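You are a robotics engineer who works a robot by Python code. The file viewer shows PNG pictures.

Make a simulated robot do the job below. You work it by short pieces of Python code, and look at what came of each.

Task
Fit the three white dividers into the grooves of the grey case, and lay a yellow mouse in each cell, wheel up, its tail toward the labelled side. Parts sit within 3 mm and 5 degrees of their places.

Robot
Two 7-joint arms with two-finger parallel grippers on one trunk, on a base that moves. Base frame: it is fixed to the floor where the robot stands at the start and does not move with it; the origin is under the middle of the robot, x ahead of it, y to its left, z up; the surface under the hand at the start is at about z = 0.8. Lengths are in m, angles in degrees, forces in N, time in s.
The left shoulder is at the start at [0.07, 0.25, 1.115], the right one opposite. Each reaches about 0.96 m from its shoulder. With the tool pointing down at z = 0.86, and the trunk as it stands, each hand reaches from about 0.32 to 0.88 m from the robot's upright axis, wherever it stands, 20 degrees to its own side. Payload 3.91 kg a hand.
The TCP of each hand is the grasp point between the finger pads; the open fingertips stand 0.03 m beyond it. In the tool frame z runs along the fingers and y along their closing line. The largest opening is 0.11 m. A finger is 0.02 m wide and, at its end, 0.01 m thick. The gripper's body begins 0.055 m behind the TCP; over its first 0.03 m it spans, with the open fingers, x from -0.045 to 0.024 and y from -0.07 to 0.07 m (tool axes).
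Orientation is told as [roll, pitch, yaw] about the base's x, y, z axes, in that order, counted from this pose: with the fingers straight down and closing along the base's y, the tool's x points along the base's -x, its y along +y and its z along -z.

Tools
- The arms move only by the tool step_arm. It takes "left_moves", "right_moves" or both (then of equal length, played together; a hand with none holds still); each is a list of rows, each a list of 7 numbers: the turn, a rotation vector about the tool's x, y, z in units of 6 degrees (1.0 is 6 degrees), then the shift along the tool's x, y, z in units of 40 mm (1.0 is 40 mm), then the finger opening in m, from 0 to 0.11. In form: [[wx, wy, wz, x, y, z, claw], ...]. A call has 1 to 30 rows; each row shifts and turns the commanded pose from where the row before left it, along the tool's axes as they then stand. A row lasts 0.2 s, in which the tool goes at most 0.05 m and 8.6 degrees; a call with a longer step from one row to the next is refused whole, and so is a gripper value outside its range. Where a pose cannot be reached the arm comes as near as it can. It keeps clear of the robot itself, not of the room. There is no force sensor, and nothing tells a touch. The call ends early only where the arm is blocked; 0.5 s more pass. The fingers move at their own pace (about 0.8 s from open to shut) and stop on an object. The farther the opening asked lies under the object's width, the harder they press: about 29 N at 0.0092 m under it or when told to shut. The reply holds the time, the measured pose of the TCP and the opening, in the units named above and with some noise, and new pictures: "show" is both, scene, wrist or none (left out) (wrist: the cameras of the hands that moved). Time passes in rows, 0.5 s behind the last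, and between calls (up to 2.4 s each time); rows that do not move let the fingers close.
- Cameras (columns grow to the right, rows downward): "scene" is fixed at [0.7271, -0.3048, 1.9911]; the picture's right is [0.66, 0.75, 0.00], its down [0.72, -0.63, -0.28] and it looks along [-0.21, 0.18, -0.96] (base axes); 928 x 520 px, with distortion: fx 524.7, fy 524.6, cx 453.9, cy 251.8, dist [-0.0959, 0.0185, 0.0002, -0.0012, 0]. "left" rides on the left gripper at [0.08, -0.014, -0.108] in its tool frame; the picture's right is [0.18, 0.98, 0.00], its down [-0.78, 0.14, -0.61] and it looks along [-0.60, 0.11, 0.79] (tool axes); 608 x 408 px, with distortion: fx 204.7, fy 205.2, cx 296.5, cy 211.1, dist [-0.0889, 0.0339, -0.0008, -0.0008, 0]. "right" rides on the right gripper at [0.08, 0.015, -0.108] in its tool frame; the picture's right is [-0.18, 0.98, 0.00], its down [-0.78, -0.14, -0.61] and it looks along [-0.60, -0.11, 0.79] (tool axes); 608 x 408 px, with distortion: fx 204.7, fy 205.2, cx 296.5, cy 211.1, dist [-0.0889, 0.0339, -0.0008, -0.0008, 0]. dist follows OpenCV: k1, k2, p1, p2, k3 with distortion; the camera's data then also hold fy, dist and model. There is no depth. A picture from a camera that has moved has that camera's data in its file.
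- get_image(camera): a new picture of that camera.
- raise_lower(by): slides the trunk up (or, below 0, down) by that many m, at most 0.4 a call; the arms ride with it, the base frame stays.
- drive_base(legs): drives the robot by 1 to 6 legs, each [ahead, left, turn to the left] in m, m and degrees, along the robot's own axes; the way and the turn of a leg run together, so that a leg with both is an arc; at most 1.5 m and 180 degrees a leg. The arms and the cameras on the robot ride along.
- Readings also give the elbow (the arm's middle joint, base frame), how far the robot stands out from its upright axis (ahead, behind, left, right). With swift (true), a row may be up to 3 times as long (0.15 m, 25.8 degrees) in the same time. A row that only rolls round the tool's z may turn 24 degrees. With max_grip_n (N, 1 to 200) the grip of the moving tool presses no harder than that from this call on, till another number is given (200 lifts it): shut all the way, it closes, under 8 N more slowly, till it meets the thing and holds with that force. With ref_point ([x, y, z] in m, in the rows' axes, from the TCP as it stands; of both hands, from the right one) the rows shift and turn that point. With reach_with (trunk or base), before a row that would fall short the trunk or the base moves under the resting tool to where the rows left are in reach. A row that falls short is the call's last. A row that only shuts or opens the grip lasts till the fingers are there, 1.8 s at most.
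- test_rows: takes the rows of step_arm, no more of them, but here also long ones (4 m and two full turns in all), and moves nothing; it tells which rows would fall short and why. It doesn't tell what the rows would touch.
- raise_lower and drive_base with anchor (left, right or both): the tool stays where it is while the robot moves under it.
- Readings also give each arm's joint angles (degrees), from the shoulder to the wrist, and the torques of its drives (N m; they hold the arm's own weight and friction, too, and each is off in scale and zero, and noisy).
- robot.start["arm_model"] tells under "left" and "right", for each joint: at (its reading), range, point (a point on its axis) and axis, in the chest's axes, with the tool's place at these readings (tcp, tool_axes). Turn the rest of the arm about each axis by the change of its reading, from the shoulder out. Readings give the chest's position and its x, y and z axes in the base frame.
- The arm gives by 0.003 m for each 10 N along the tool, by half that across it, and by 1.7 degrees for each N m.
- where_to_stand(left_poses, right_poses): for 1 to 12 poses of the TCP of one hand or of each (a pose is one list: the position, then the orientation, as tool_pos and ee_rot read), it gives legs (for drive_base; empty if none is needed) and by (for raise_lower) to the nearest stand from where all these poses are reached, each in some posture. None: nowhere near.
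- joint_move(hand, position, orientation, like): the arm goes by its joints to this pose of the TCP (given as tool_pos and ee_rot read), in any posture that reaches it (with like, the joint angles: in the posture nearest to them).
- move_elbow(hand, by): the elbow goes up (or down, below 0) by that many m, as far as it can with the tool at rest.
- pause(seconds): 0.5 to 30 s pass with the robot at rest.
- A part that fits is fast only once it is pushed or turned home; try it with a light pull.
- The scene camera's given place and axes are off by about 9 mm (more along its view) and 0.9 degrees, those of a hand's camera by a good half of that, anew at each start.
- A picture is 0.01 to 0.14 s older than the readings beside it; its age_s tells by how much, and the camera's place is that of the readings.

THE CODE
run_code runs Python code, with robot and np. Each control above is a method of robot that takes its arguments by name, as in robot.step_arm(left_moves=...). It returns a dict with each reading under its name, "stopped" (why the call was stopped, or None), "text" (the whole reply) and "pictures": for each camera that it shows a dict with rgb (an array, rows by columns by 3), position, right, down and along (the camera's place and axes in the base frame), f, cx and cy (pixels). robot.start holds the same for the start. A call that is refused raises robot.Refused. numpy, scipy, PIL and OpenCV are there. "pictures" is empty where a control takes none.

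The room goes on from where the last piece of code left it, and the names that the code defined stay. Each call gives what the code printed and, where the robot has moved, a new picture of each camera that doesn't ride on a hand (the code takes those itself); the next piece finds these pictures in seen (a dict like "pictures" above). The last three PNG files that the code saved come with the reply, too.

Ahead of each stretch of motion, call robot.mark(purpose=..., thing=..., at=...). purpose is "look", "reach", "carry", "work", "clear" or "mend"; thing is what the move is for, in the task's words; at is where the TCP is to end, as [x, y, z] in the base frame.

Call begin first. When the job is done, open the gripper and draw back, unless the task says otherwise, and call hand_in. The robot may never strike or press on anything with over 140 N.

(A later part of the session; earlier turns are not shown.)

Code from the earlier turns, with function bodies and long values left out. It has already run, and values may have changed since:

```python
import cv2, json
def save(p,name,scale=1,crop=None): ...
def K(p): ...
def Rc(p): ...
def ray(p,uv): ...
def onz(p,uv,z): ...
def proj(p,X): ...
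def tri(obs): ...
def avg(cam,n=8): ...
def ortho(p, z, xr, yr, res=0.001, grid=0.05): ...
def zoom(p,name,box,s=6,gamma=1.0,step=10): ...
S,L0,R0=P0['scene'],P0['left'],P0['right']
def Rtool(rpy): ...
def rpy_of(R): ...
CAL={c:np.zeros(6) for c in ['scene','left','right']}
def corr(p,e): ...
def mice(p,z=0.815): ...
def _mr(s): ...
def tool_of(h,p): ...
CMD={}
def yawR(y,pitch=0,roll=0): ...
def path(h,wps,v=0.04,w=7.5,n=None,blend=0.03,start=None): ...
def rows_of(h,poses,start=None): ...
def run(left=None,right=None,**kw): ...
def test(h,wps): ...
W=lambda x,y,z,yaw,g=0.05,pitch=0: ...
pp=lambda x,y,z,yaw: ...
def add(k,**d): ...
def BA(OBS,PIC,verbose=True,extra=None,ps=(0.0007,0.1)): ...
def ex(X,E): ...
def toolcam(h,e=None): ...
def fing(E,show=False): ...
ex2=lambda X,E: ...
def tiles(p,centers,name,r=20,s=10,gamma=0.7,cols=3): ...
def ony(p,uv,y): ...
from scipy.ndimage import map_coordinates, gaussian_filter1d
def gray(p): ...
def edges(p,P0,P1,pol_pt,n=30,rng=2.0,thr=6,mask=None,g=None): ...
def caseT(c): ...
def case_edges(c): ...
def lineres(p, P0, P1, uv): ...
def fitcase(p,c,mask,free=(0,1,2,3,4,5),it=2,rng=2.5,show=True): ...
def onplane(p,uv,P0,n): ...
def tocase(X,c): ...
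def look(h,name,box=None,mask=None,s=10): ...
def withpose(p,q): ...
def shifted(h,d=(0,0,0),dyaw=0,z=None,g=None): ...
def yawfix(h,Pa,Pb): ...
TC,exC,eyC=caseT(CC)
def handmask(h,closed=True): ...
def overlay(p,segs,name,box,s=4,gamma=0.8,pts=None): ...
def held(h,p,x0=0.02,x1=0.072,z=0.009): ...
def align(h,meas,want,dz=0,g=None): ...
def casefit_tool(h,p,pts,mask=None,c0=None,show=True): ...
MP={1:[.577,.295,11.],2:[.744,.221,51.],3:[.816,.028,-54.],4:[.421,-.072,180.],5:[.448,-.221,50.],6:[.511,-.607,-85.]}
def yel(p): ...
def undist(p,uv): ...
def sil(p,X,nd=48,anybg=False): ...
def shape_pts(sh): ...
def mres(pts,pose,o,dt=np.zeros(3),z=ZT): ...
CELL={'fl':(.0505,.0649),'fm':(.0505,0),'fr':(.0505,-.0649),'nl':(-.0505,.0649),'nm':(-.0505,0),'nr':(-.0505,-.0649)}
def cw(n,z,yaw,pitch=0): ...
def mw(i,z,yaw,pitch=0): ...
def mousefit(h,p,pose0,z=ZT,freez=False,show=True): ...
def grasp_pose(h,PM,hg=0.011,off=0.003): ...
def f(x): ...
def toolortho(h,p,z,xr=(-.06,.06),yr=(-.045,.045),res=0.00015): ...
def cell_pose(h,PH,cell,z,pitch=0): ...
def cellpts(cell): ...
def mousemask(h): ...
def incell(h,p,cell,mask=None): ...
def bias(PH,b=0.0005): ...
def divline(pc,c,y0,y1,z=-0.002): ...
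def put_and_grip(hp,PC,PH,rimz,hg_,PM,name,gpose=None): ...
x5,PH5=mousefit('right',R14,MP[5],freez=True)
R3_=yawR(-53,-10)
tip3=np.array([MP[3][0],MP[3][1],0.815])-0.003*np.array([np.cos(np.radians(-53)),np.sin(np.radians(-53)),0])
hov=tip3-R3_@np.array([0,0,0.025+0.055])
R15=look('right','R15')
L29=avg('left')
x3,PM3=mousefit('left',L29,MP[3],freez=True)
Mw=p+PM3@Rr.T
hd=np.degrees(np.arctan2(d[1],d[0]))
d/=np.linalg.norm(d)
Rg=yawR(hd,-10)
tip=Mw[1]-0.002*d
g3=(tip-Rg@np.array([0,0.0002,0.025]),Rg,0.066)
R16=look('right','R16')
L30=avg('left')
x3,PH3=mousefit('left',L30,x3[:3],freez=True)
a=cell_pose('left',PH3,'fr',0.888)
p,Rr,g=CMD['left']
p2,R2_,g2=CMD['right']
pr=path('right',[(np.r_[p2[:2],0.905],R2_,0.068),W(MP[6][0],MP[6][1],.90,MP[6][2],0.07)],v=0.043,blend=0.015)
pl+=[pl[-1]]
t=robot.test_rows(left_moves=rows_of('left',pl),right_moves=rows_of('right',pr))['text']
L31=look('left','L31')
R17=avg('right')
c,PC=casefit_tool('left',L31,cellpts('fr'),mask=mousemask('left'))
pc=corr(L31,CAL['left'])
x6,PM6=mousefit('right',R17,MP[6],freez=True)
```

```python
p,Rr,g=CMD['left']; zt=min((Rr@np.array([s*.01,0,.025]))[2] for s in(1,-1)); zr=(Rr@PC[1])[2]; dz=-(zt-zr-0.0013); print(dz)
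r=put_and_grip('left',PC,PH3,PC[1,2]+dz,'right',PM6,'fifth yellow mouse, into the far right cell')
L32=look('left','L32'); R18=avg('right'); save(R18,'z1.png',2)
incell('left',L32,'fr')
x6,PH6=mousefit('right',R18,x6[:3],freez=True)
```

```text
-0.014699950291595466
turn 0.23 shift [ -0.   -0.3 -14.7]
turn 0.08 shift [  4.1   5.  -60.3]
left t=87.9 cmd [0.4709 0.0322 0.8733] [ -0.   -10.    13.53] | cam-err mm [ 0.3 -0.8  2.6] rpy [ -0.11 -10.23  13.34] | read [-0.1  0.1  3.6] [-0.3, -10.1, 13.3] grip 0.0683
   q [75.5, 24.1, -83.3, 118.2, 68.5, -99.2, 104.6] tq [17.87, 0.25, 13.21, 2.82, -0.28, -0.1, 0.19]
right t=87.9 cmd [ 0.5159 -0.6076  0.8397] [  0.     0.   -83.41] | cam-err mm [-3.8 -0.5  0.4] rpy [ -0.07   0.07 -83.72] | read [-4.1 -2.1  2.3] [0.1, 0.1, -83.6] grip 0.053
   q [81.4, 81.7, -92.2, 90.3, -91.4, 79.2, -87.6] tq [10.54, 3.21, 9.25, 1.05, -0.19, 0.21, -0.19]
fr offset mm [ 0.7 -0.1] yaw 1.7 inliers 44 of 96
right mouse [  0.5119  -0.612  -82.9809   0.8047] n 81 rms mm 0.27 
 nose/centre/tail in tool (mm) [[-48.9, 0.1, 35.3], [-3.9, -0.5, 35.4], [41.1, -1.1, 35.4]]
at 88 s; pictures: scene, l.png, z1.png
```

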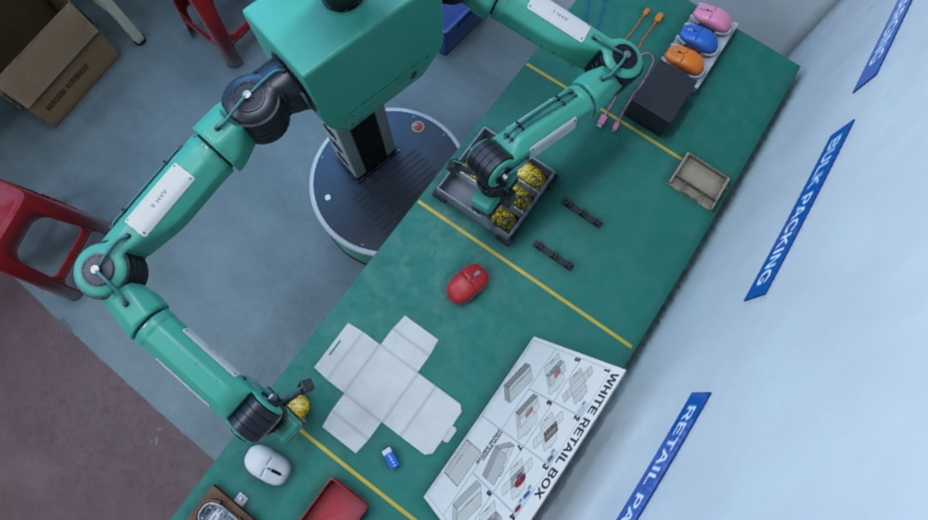

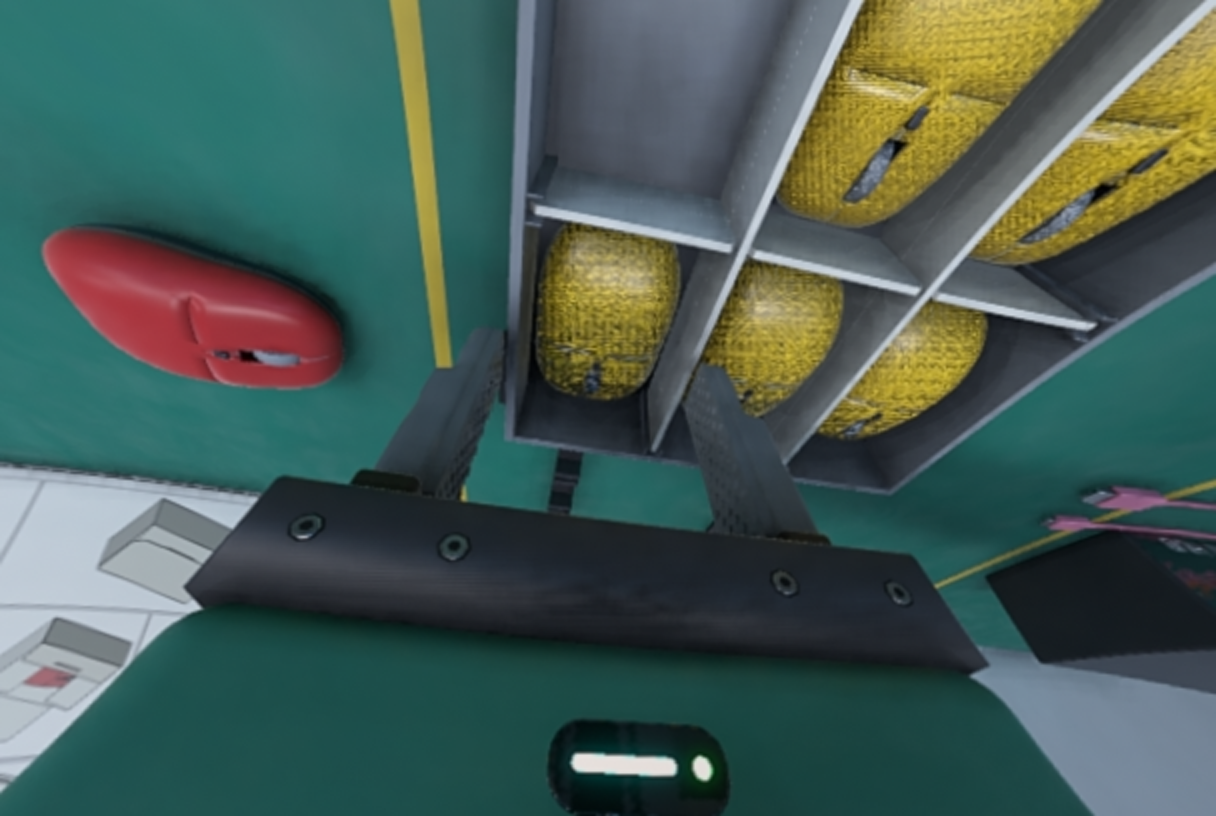

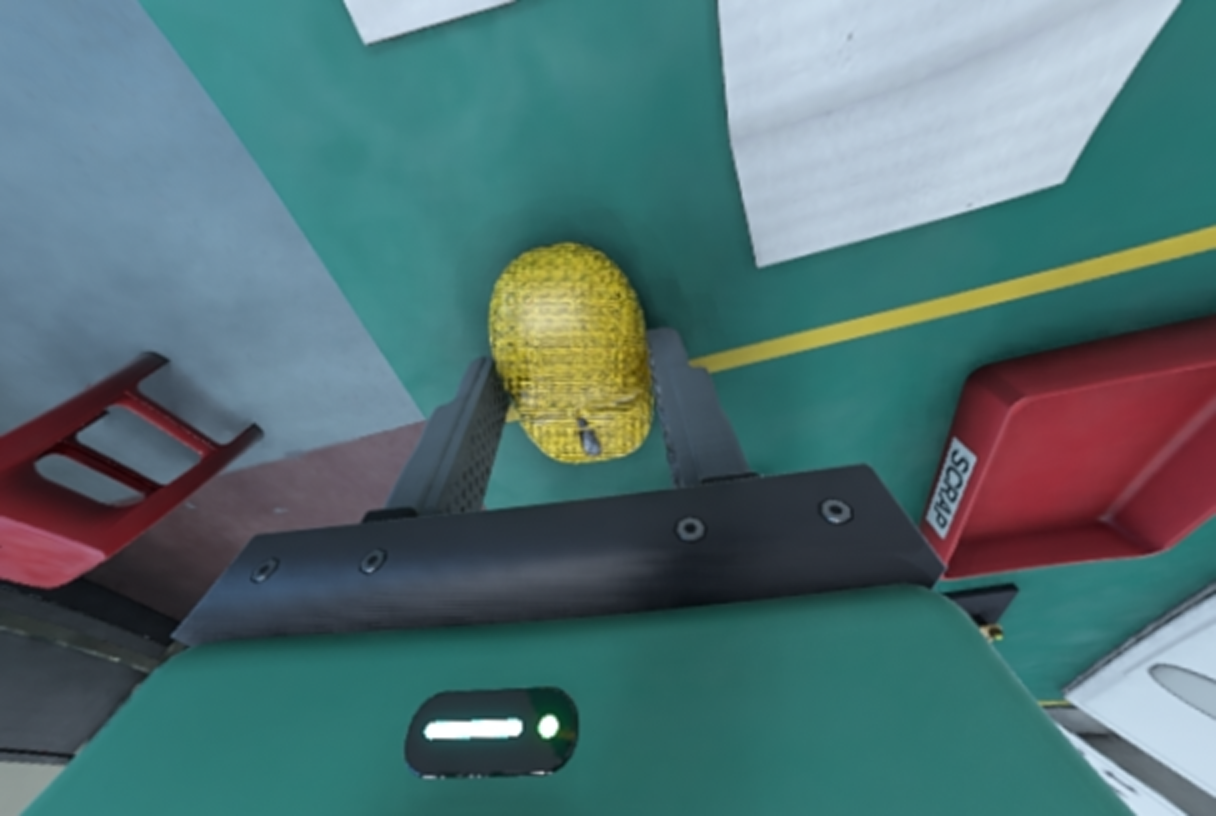

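```python
a=cell_pose('right',PH6,'nr',0.888); p,Rr,g=CMD['right']; print(a[0],rpy_of(a[1]))
pr=path('right',[(np.r_[p[:2],0.88],Rr,0),(np.r_[p[:2]+(a[0]-p)[:2]*.08,0.905],yawR(-78),0),(np.r_[a[0][:2],0.905],a[1],0),a],v=0.04,blend=0.015)
p,Rr,g=CMD['left']
pl=path('left',[(p+[-.006,-.001,.04],Rr,0.068),W(.49,.34,1.0,0,0.09)],v=0.038,blend=0.02)
n=len(pr); print(len(pl),n)
t=robot.test_rows(left_moves=rows_of('left',pl+[pl[-1]]*(n-len(pl))),right_moves=rows_of('right',pr))['text']; print(t)
assert t=='every row is in reach'
robot.mark(purpose='carry',thing='last yellow mouse, to the near right cell',at=[round(a[0][0],4),round(a[0][1],4),0.874])
r=run(left=pl,right=pr)
R19=look('right','R19'); L33=avg('left'); save(L33,'z1.png',2)
c,PC=casefit_tool('right',R19,cellpts('nr'),mask=mousemask('right'))
pc=corr(R19,CAL['right'])
print('A top',divline(pc,c,.0,.026),divline(pc,c,.04,.088)); print(PH6)
save(np.hstack([toolortho('right',p_,0.024,xr=(-.06,.06),yr=(-.04,.04)) for p_ in (R18,R19)]),'z2.png')
```

```text
[0.374  0.0109 0.888 ] [ 0.      0.     12.3105]
12 19
every row is in reach
left t=92.9 cmd [0.49 0.34 1.  ] [0. 0. 0.] | cam-err mm [-0.6 -0.1  2.6] rpy [-0.03 -0.25  0.23] | read [ 0.6 -0.2  3.6] [-0.1, -0.1, 0.0] grip 0.0895
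   q [83.2, 66.1, -69.2, 117.9, 94.2, -104.0, 51.9] tq [13.87, 0.88, 12.68, 1.02, -0.16, 0.03, 0.16]
right t=92.9 cmd [0.374  0.0109 0.888 ] [ 0.    0.   12.31] | cam-err mm [-1.4 -1.3  2. ] rpy [ 0.09  0.13 12.11] | read [-1.6 -1.2  2.5] [-0.1, 0.0, 12.1] grip 0.053
   q [88.2, 17.4, -94.2, 124.1, -94.2, 87.0, -85.2] tq [18.79, -0.46, 8.99, 1.59, -0.15, 0.14, -0.16]
score 96 [0, 0, 25, 25, 20, 22, 1, 3] case [ 0.4121  0.0852 13.1049  0.8478] pts in tool
 [[-0.0501  0.0006  0.0421]
 [-0.0051 -0.0002  0.0422]
 [ 0.0399 -0.001   0.0423]]
A top [-1.3607  1.6707] [-1.4205  1.6067]
[[-0.0489  0.0001  0.0353]
 [-0.0039 -0.0005  0.0354]
 [ 0.0411 -0.0011  0.0354]]
at 93 s; pictures: scene, l.png, z1.png, z2.png
```

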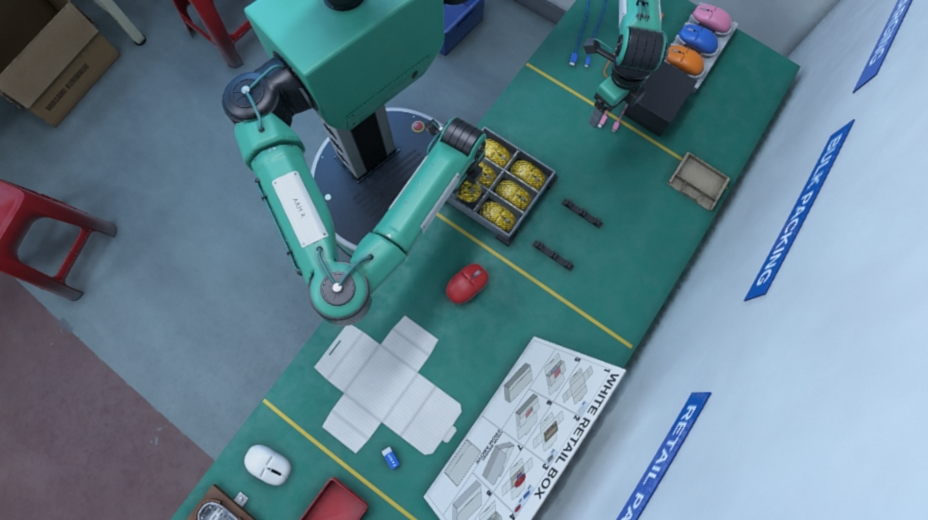

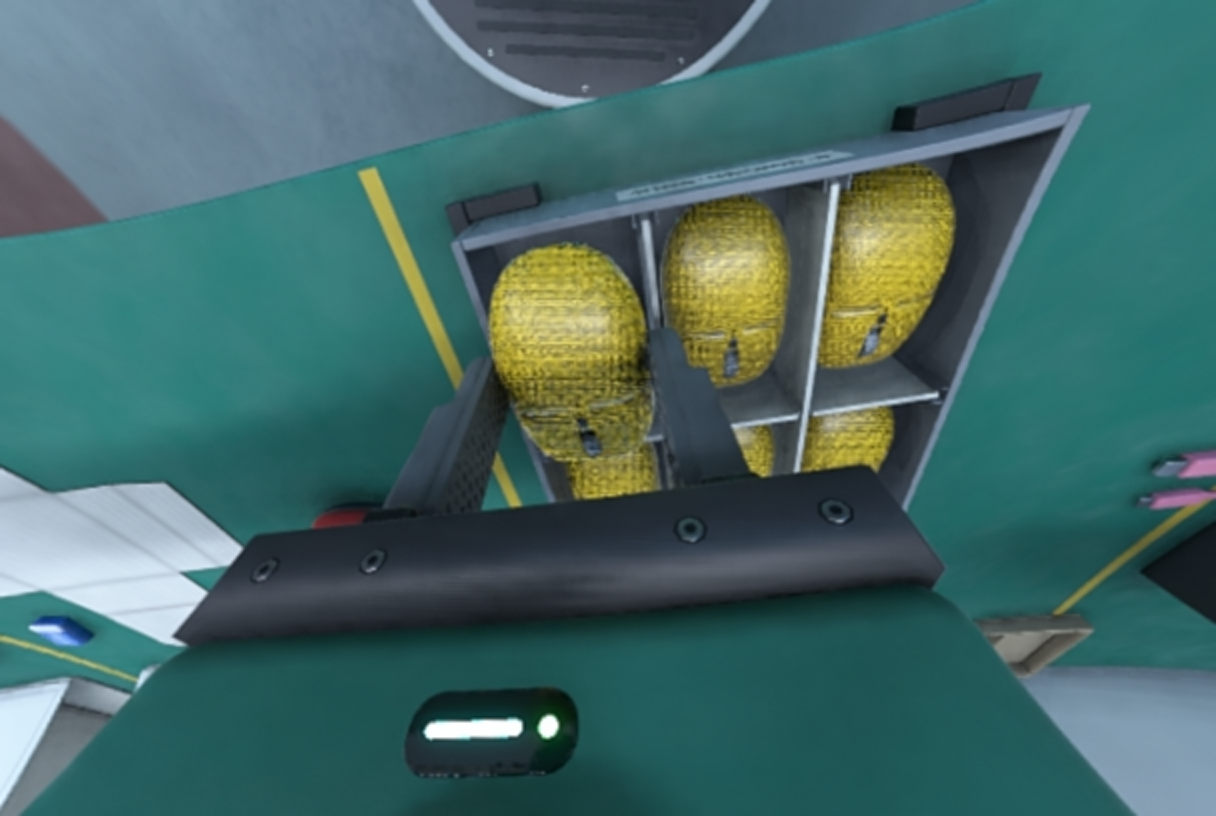

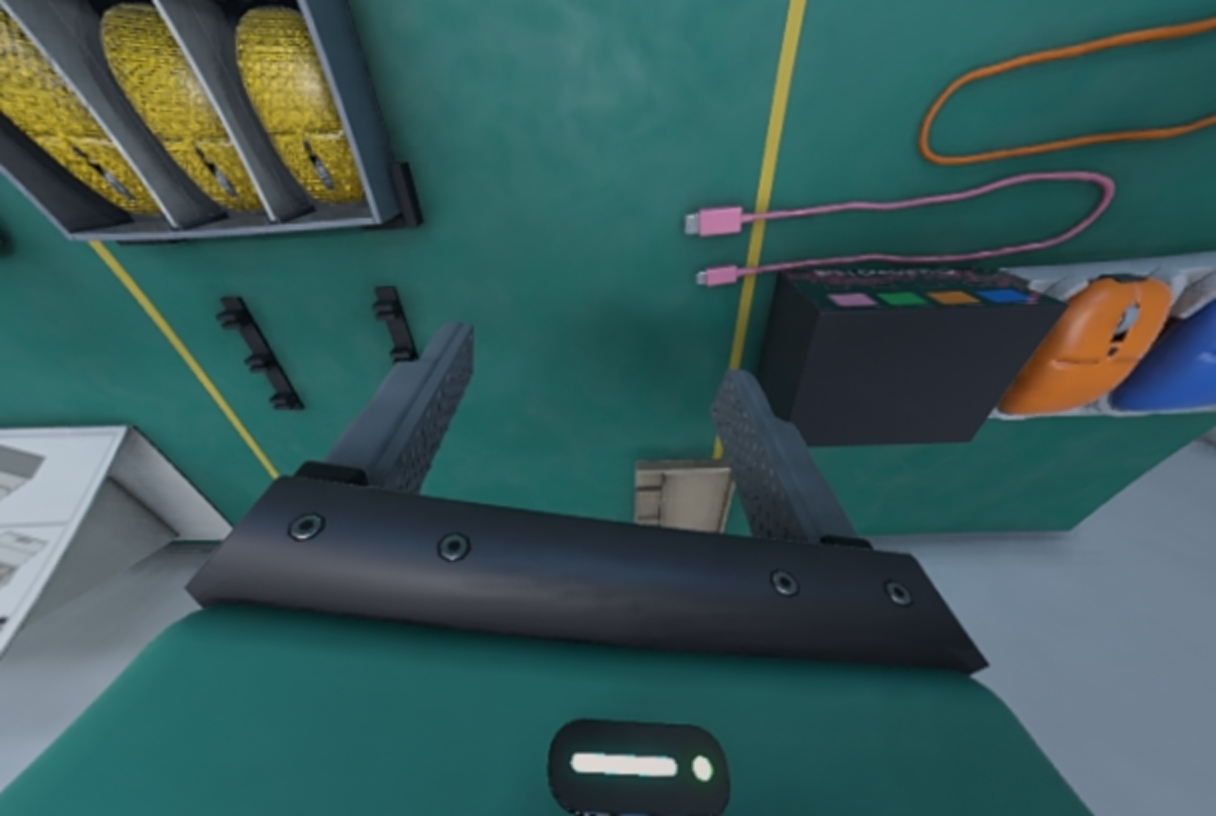

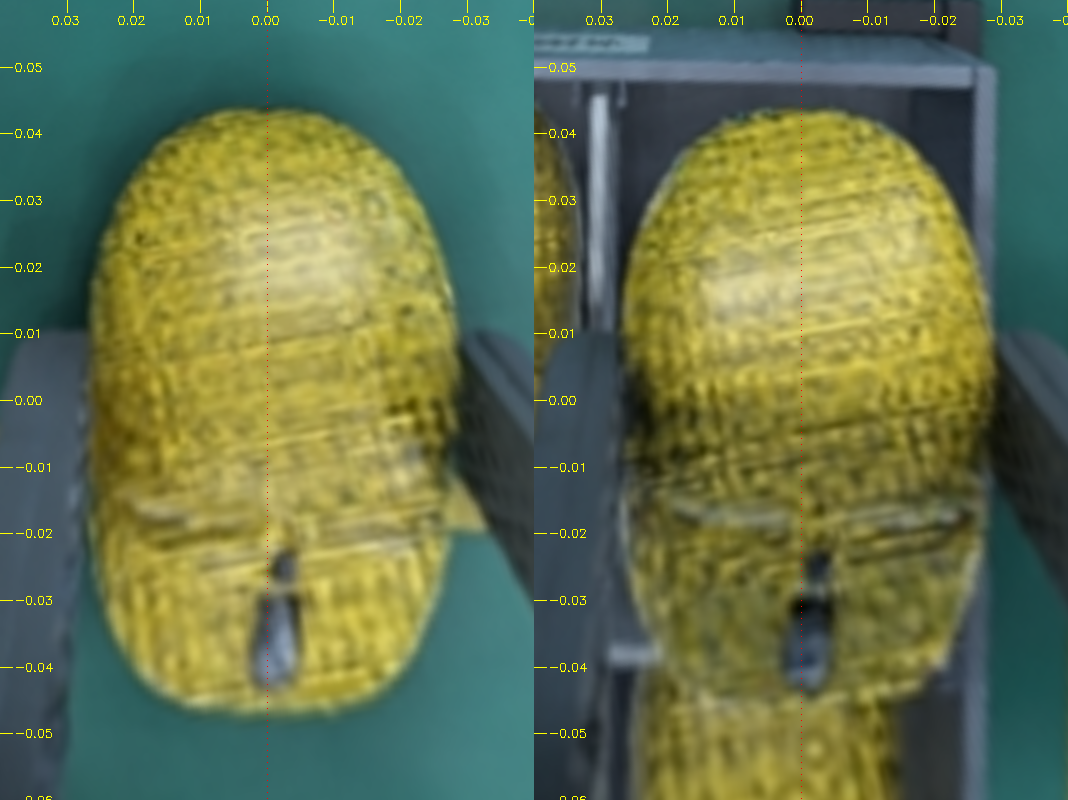

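```python
r=put_and_grip('right',PC,PH6,0.0262,None,None,'last yellow mouse, into the near right cell')
R20=look('right','R20')
for cl in ('nr','nm','nl'): incell('right',R20,cl)
```

```text
turn 0.26 shift [  1.4   0.6 -16. ]
right t=94.8 cmd [0.3755 0.0115 0.872 ] [ 0.    0.   12.57] | cam-err mm [-1.3 -0.9 -0.6] rpy [-0.05  0.09 12.08] | read [-2.1 -0.6  2. ] [-0.1, 0.1, 12.2] grip 0.0681
   q [86.7, 17.2, -95.8, 123.5, -96.3, 86.1, -85.5] tq [18.56, -0.49, 8.05, 1.48, -0.18, 0.2, -0.16]
nr offset mm [ 1.7 -1.1] yaw -2.9 inliers 29 of 96
nm offset mm [3.5 1.7] yaw -1.7 inliers 41 of 96
nl offset mm [4.1 3.6] yaw -4.3 inliers 44 of 96
at 95 s; pictures: scene, l.png
```

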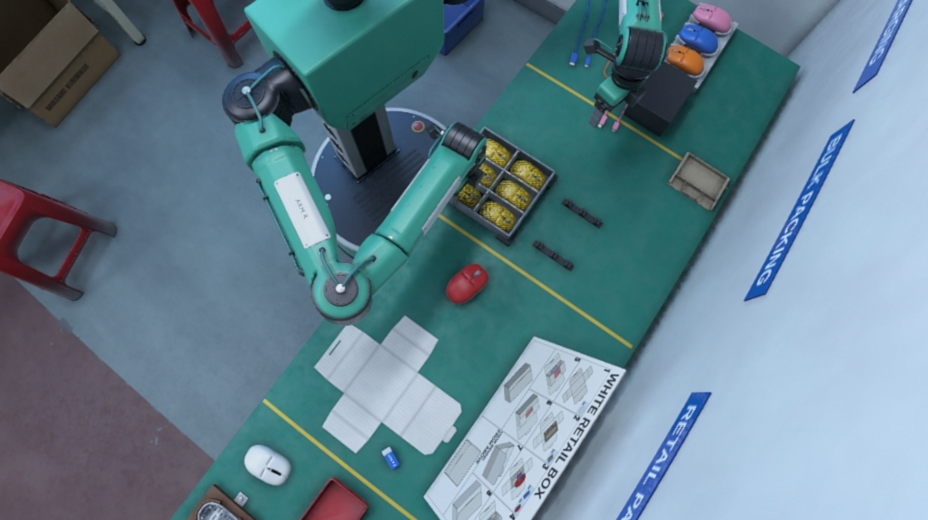

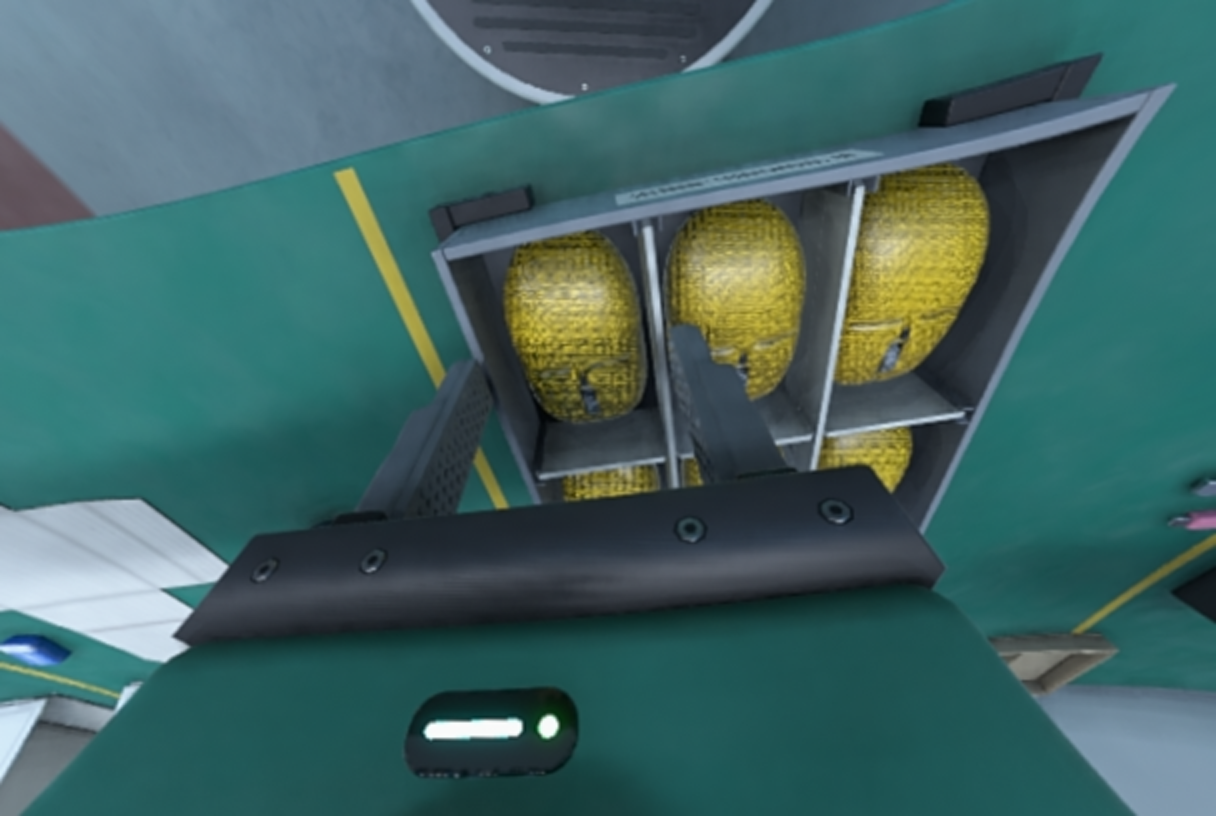

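```python
robot.mark(purpose='clear',thing='the packed grey case',at=[0.45,-0.2,1.02])
p,Rr,g=CMD['right']
r=run(right=path('right',[(p+[0,0,.035],Rr,0.075),(np.array([.385,.0,.97]),Rr,0.11)],v=0.035))
R21=look('right','R21')
m=np.zeros((408,608),np.uint8); cv2.fillPoly(m,[np.array([(80,320),(125,262),(440,225),(480,280),(608,408),(0,408)]),np.array([(360,155),(385,155),(440,230),(390,240),(360,185)])],1)
c21,_=casefit_tool('right',R21,[(0,0)],mask=m)
def caseortho(pc,c,z,res=0.00025,mrg=0.11):
    T,ex_,ey=caseT(c); xs=np.arange(mrg,-mrg,-res); Xg,Yg=np.meshgrid(xs,xs,indexing='ij')
    Pw=T(0,0,z)+Xg[...,None]*ex_+Yg[...,None]*ey; uv=np.nan_to_num(proj(pc,Pw),nan=-9).astype(np.float32)
    im=cv2.remap(pc['rgb'],uv[...,0],uv[...,1],cv2.INTER_CUBIC); im=(255*(im/255.)**.8).astype(np.uint8)
    for x,y in CELL.values():
        col=int((mrg-y)/res); r0=int((mrg-x-.045)/res); r1=int((mrg-x+.045)/res); im[r0:r1:6,col]=(255,0,0)
        im[int((mrg-x-0.011)/res),col-30:col+30:3]=(255,0,0)
    return im
save(caseortho(corr(R21,CAL['right']),c21,-0.0395+0.0245),'z1.png')
```

```text
right t=96.2 cmd [0.385 0.    0.97 ] [ 0.    0.   12.57] | cam-err mm [-2.9 -0.9  1. ] rpy [ 0.1  -0.   12.41] | read [-3.  -0.5  2. ] [0.2, 0.1, 12.4] grip 0.1098
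   q [94.9, 19.6, -86.8, 123.9, -83.6, 91.3, -87.9] tq [17.94, -0.15, 8.58, -0.31, -0.19, 0.07, -0.25]
score 214 [20, 20, 27, 27, 30, 30, 30, 30] case [ 0.4119  0.0847 13.1577  0.8469] pts in tool
 [[-0.0474  0.077   0.1242]]
at 96 s; pictures: scene, l.png, z1.png
```

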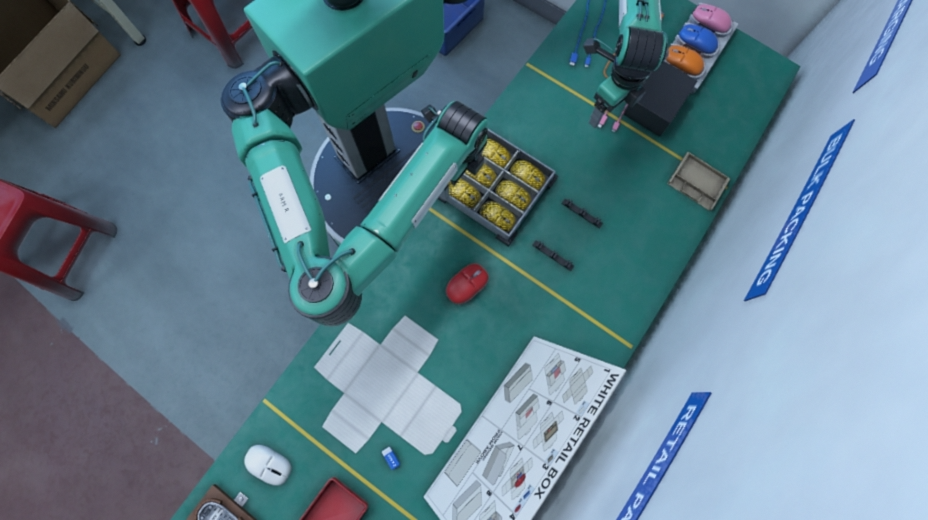

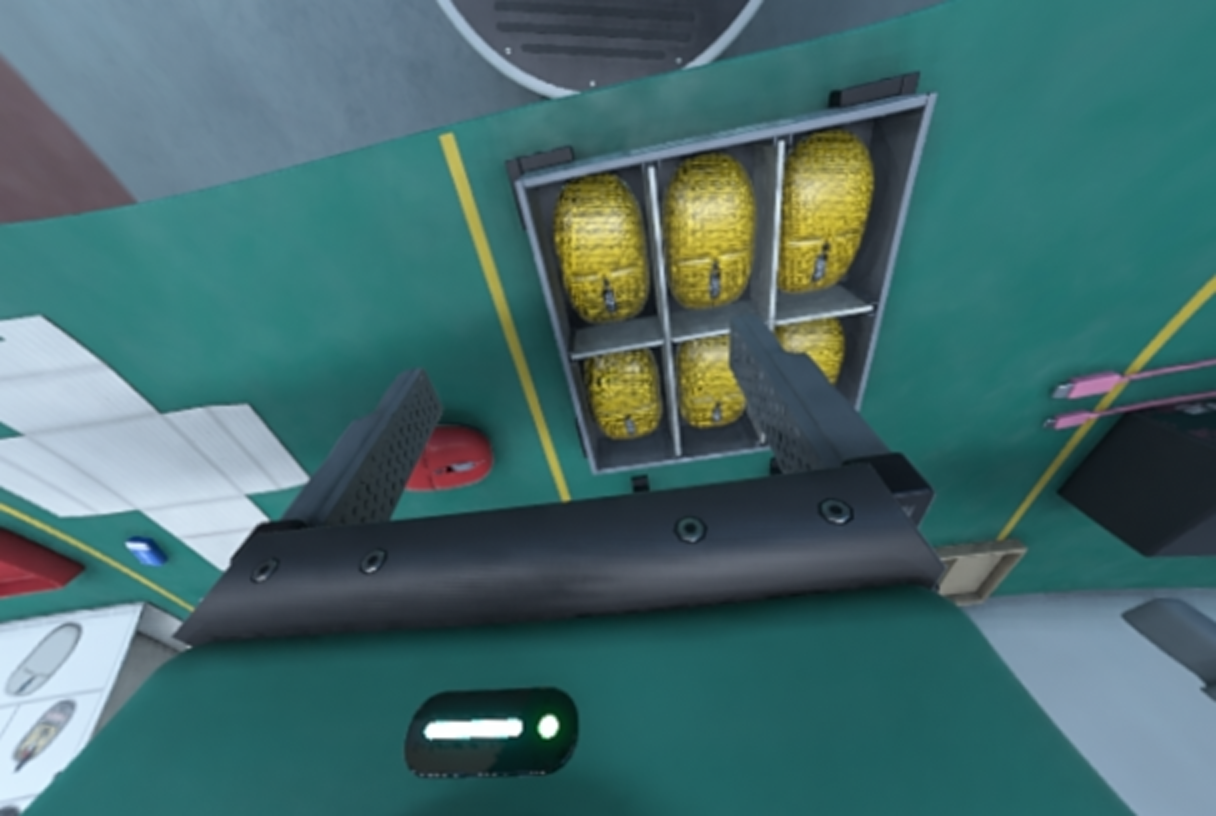

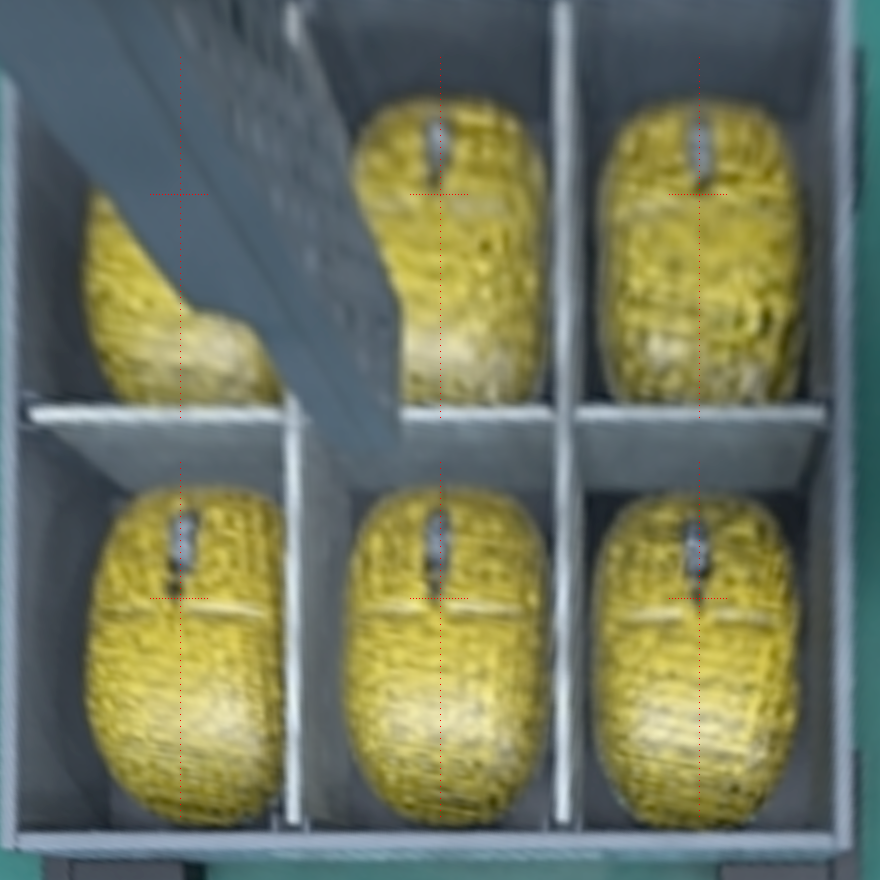

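```python
def endx(h,p,c,cell,sgn,zs=(0.004,0.008)):
    """x of the mouse's end (sgn +1 nose, -1 tail) in the case frame, for two assumed outline heights"""
    pc=corr(p,CAL[h]); T,ex_,ey=caseT(c); x0,y0=CELL[cell]; Y=yel(p); out=[]
    for z in zs:
        xs=x0+sgn*np.arange(0.032,0.056,0.0001); best=[]
        for y in np.arange(-.008,.0081,.001):
            uv=proj(pc,np.array([T(x,y0+y,-0.0395+z) for x in xs])); v=map_coordinates(Y,uv.T[::-1],order=1)
            k=np.where(v>0.02)[0]
            if len(k): best.append(sgn*xs[k[np.r_[np.diff(k)>25,True].argmax()]])
        out.append(round(1000*(sgn*np.percentile(best,70)-x0),1))
    return out,'cam x %.0f'%(1000*(tocase(pc['position'],c)[0]-x0))
cL31,_=casefit_tool('left',L31,[(0,0)],mask=mousemask('left'),show=False); cL31[:2]+=-0.0005*exC[:2]
cR15,_=casefit_tool('right',R15,[(0,0)],mask=mousemask('right'),show=False)
cR19,_=casefit_tool('right',R19,[(0,0)],mask=mousemask('right'),show=False)
cL33,_=casefit_tool('left',L33,[(0,0)],mask=np.zeros((408,608),np.uint8))
for cl in('nl','nm','nr'): print(cl,'tail R21',endx('right',R21,c21,cl,-1),'nose R21',endx('right',R21,c21,cl,1))
for cl in('nl','nm'): print(cl,'nose L31',endx('left',L31,cL31,cl,1))
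for cl in('fl','fm'): print(cl,'tail R15',endx('right',R15,cR15,cl,-1),'nose R21',endx('right',R21,c21,'fm',1))
for cl in('fl','fm','fr'): print(cl,'tail L33',endx('left',L33,cL33,cl,-1),'nose L33',endx('left',L33,cL33,cl,1))
print('fr nose R21',endx('right',R21,c21,'fr',1))
save(np.hstack([caseortho(corr(L31,CAL['left']),cL31,-0.0335),caseortho(corr(L33,CAL['left']),cL33,-0.0335)]),'z1.png')
save(caseortho(corr(R21,CAL['right']),c21,-0.002),'z2.png')
```

```text
score 92 [30, 28, 13, 13, 0, 0, 4, 4] case [ 0.4123  0.0857 13.2145  0.8475] pts in tool
 [[ 0.0788 -0.2538  0.1548]]
nl tail R21 ([np.float64(-44.2), np.float64(-44.6)], 'cam x -71') nose R21 ([np.float64(48.9), np.float64(47.1)], 'cam x -71')
nm tail R21 ([np.float64(-44.1), np.float64(-44.5)], 'cam x -71') nose R21 ([np.float64(48.7), np.float64(46.9)], 'cam x -71')
nr tail R21 ([np.float64(-44.8), np.float64(-45.2)], 'cam x -71') nose R21 ([np.float64(46.6), np.float64(44.8)], 'cam x -71')
nl nose L31 ([np.float64(46.9), np.float64(45.9)], 'cam x 4')
nm nose L31 ([np.float64(47.0), np.float64(46.0)], 'cam x 4')
fl tail R15 ([np.float64(-45.4), np.float64(-45.1)], 'cam x -31') nose R21 ([np.float64(53.6), np.float64(50.2)], 'cam x -172')
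fm tail R15 ([np.float64(-44.8), np.float64(-44.5)], 'cam x -31') nose R21 ([np.float64(53.6), np.float64(50.2)], 'cam x -172')
fl tail L33 ([np.float64(-46.1), np.float64(-45.4)], 'cam x 5') nose L33 ([np.float64(46.0), np.float64(45.4)], 'cam x 5')
fm tail L33 ([np.float64(-46.2), np.float64(-45.5)], 'cam x 5') nose L33 ([np.float64(46.1), np.float64(45.5)], 'cam x 5')
fr tail L33 ([np.float64(-39.2), np.float64(-37.6)], 'cam x 5') nose L33 ([np.float64(44.3), np.float64(44.6)], 'cam x 5')
fr nose R21 ([np.float64(52.2), np.float64(48.9)], 'cam x -172')
at 96 s; pictures: z1.png, z2.png
```

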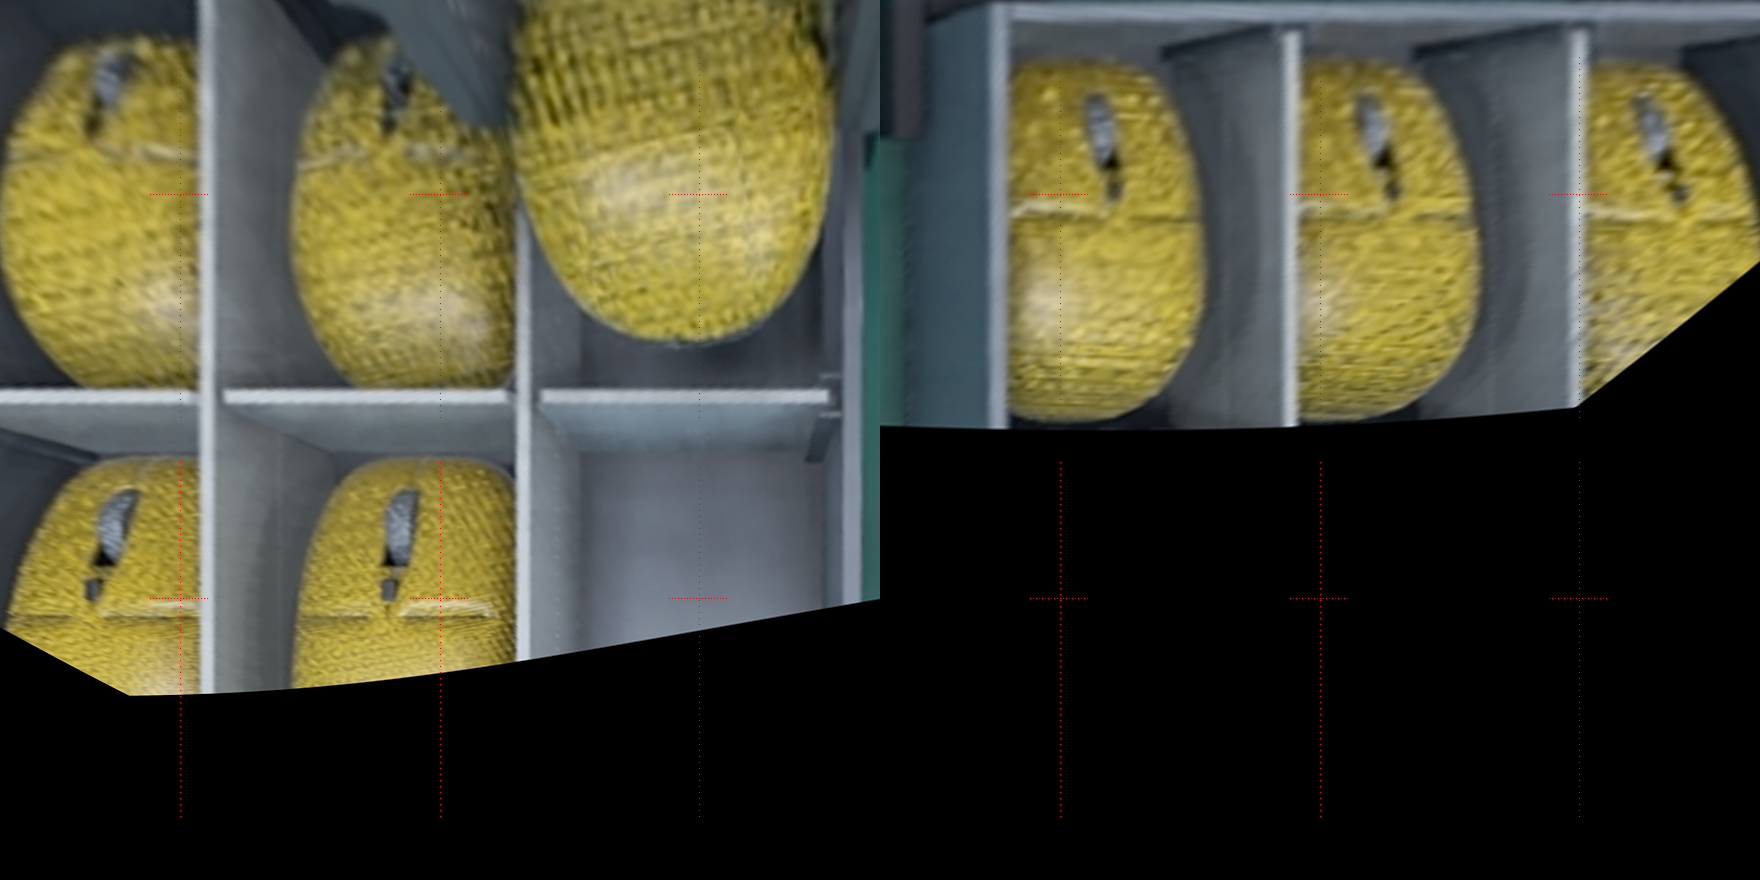

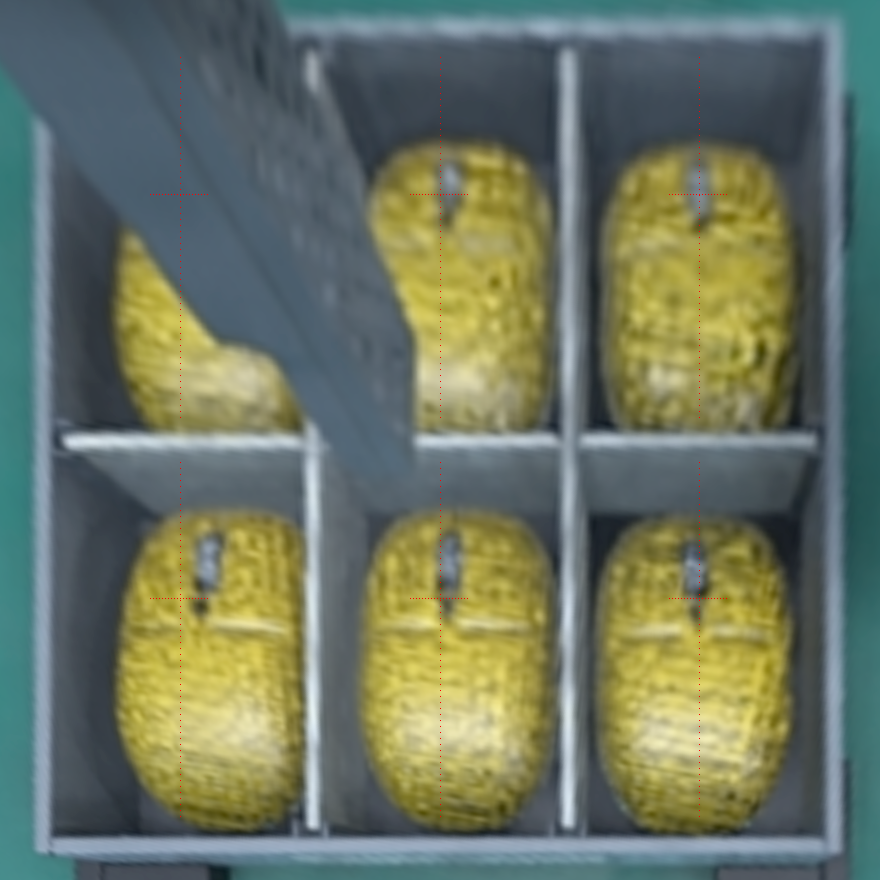

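```python
robot.mark(purpose='clear',thing='the packed grey case',at=[0.44,-0.22,1.02])
r=run(right=path('right',[W(.44,-.22,1.02,5,0.11)],v=0.04))
S9=avg('scene')
zoom(S9,'z1.png',(420,110,580,260),7,0.85,20)
d=np.abs(S9['rgb'].astype(int)-S['rgb'].astype(int)).max(-1); save(np.clip(d*4,0,255).astype(np.uint8),'z2.png')
```

```text
right t=99.0 cmd [ 0.44 -0.22  1.02] [0. 0. 5.] | cam-err mm [-3.1 -0.8  0.3] rpy [-0.03 -0.2   5.1 ] | read [-3.2 -0.9  0.7] [0.1, -0.3, 4.9] grip 0.1098
   q [98.1, 55.0, -82.0, 127.7, -77.7, 98.5, -111.1] tq [15.28, -1.21, 8.07, -0.55, -0.14, 0.18, -0.21]
at 99 s; pictures: scene, z1.png, z2.png
```

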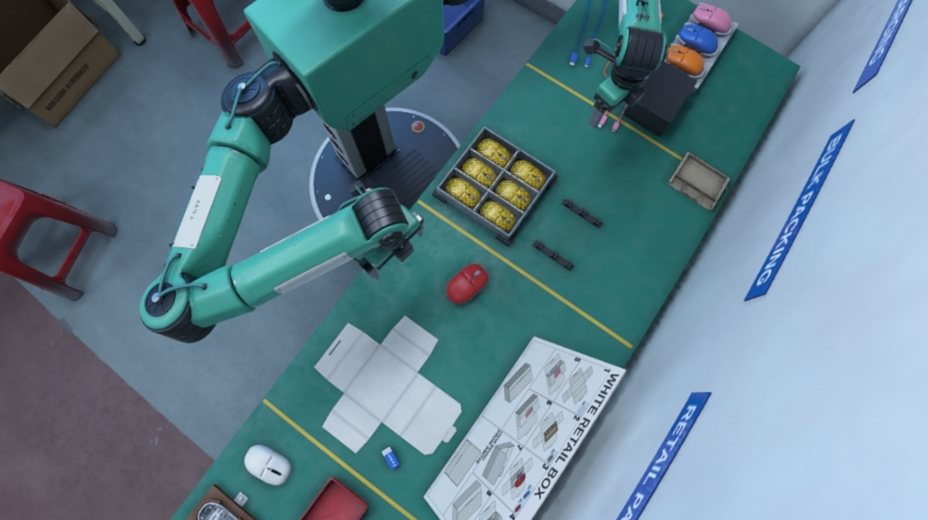

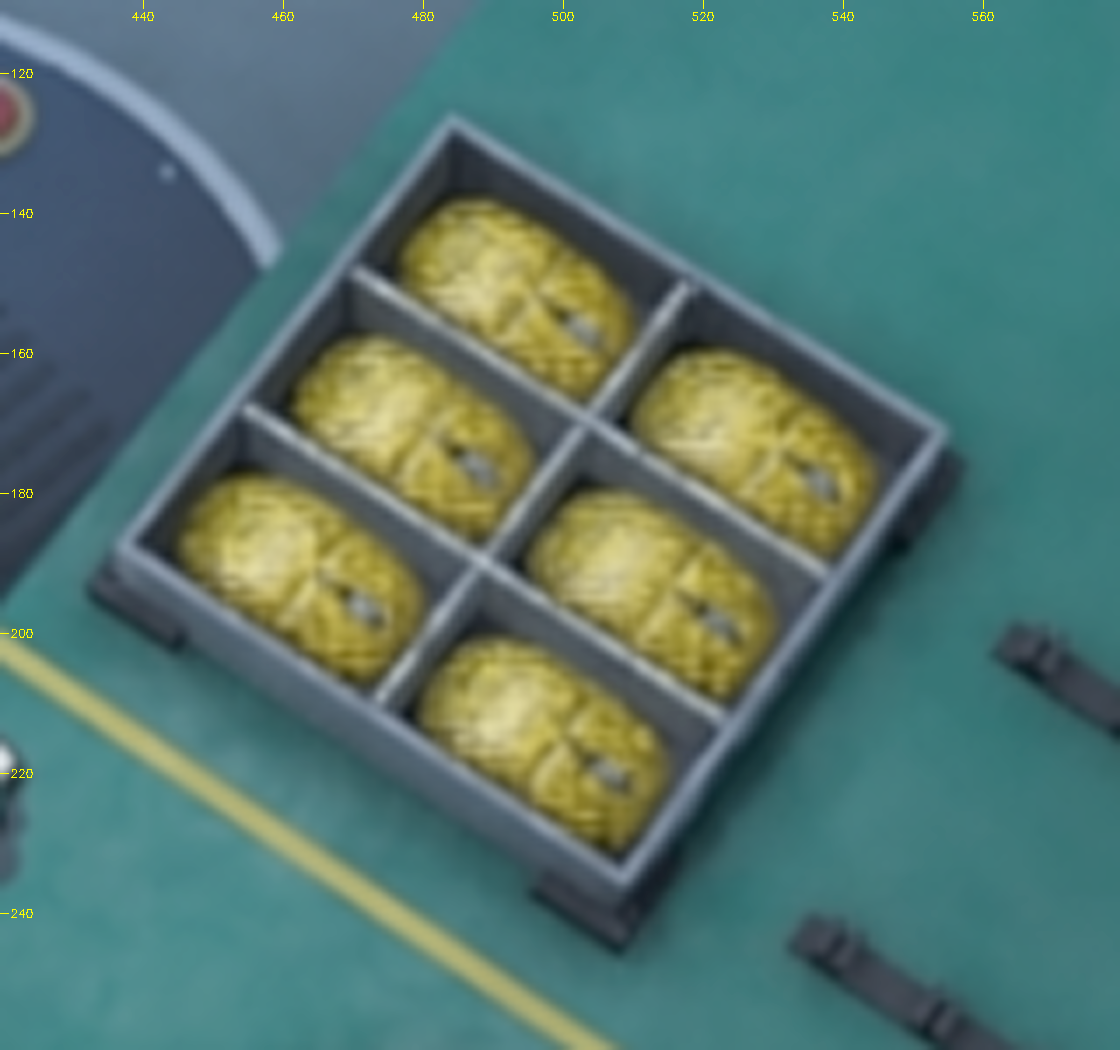

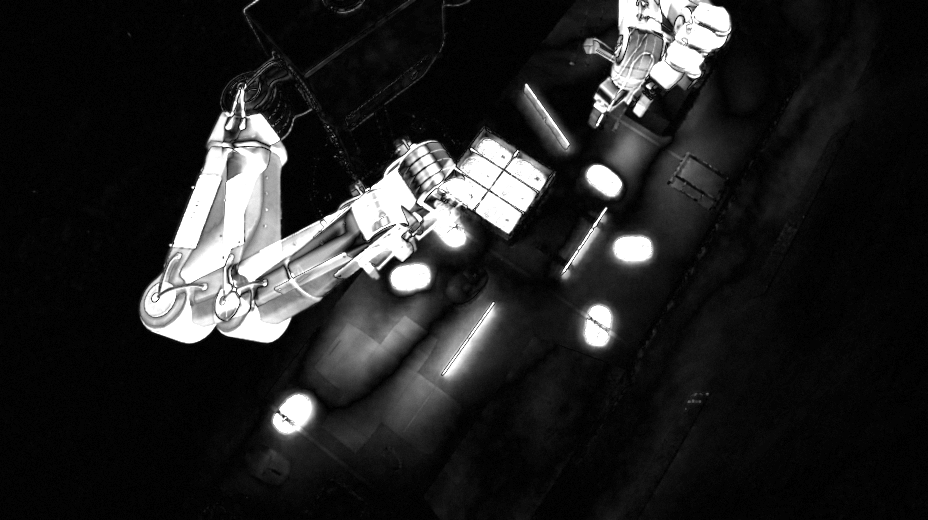

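Request:
hand_in()

```text
Handed in.
```

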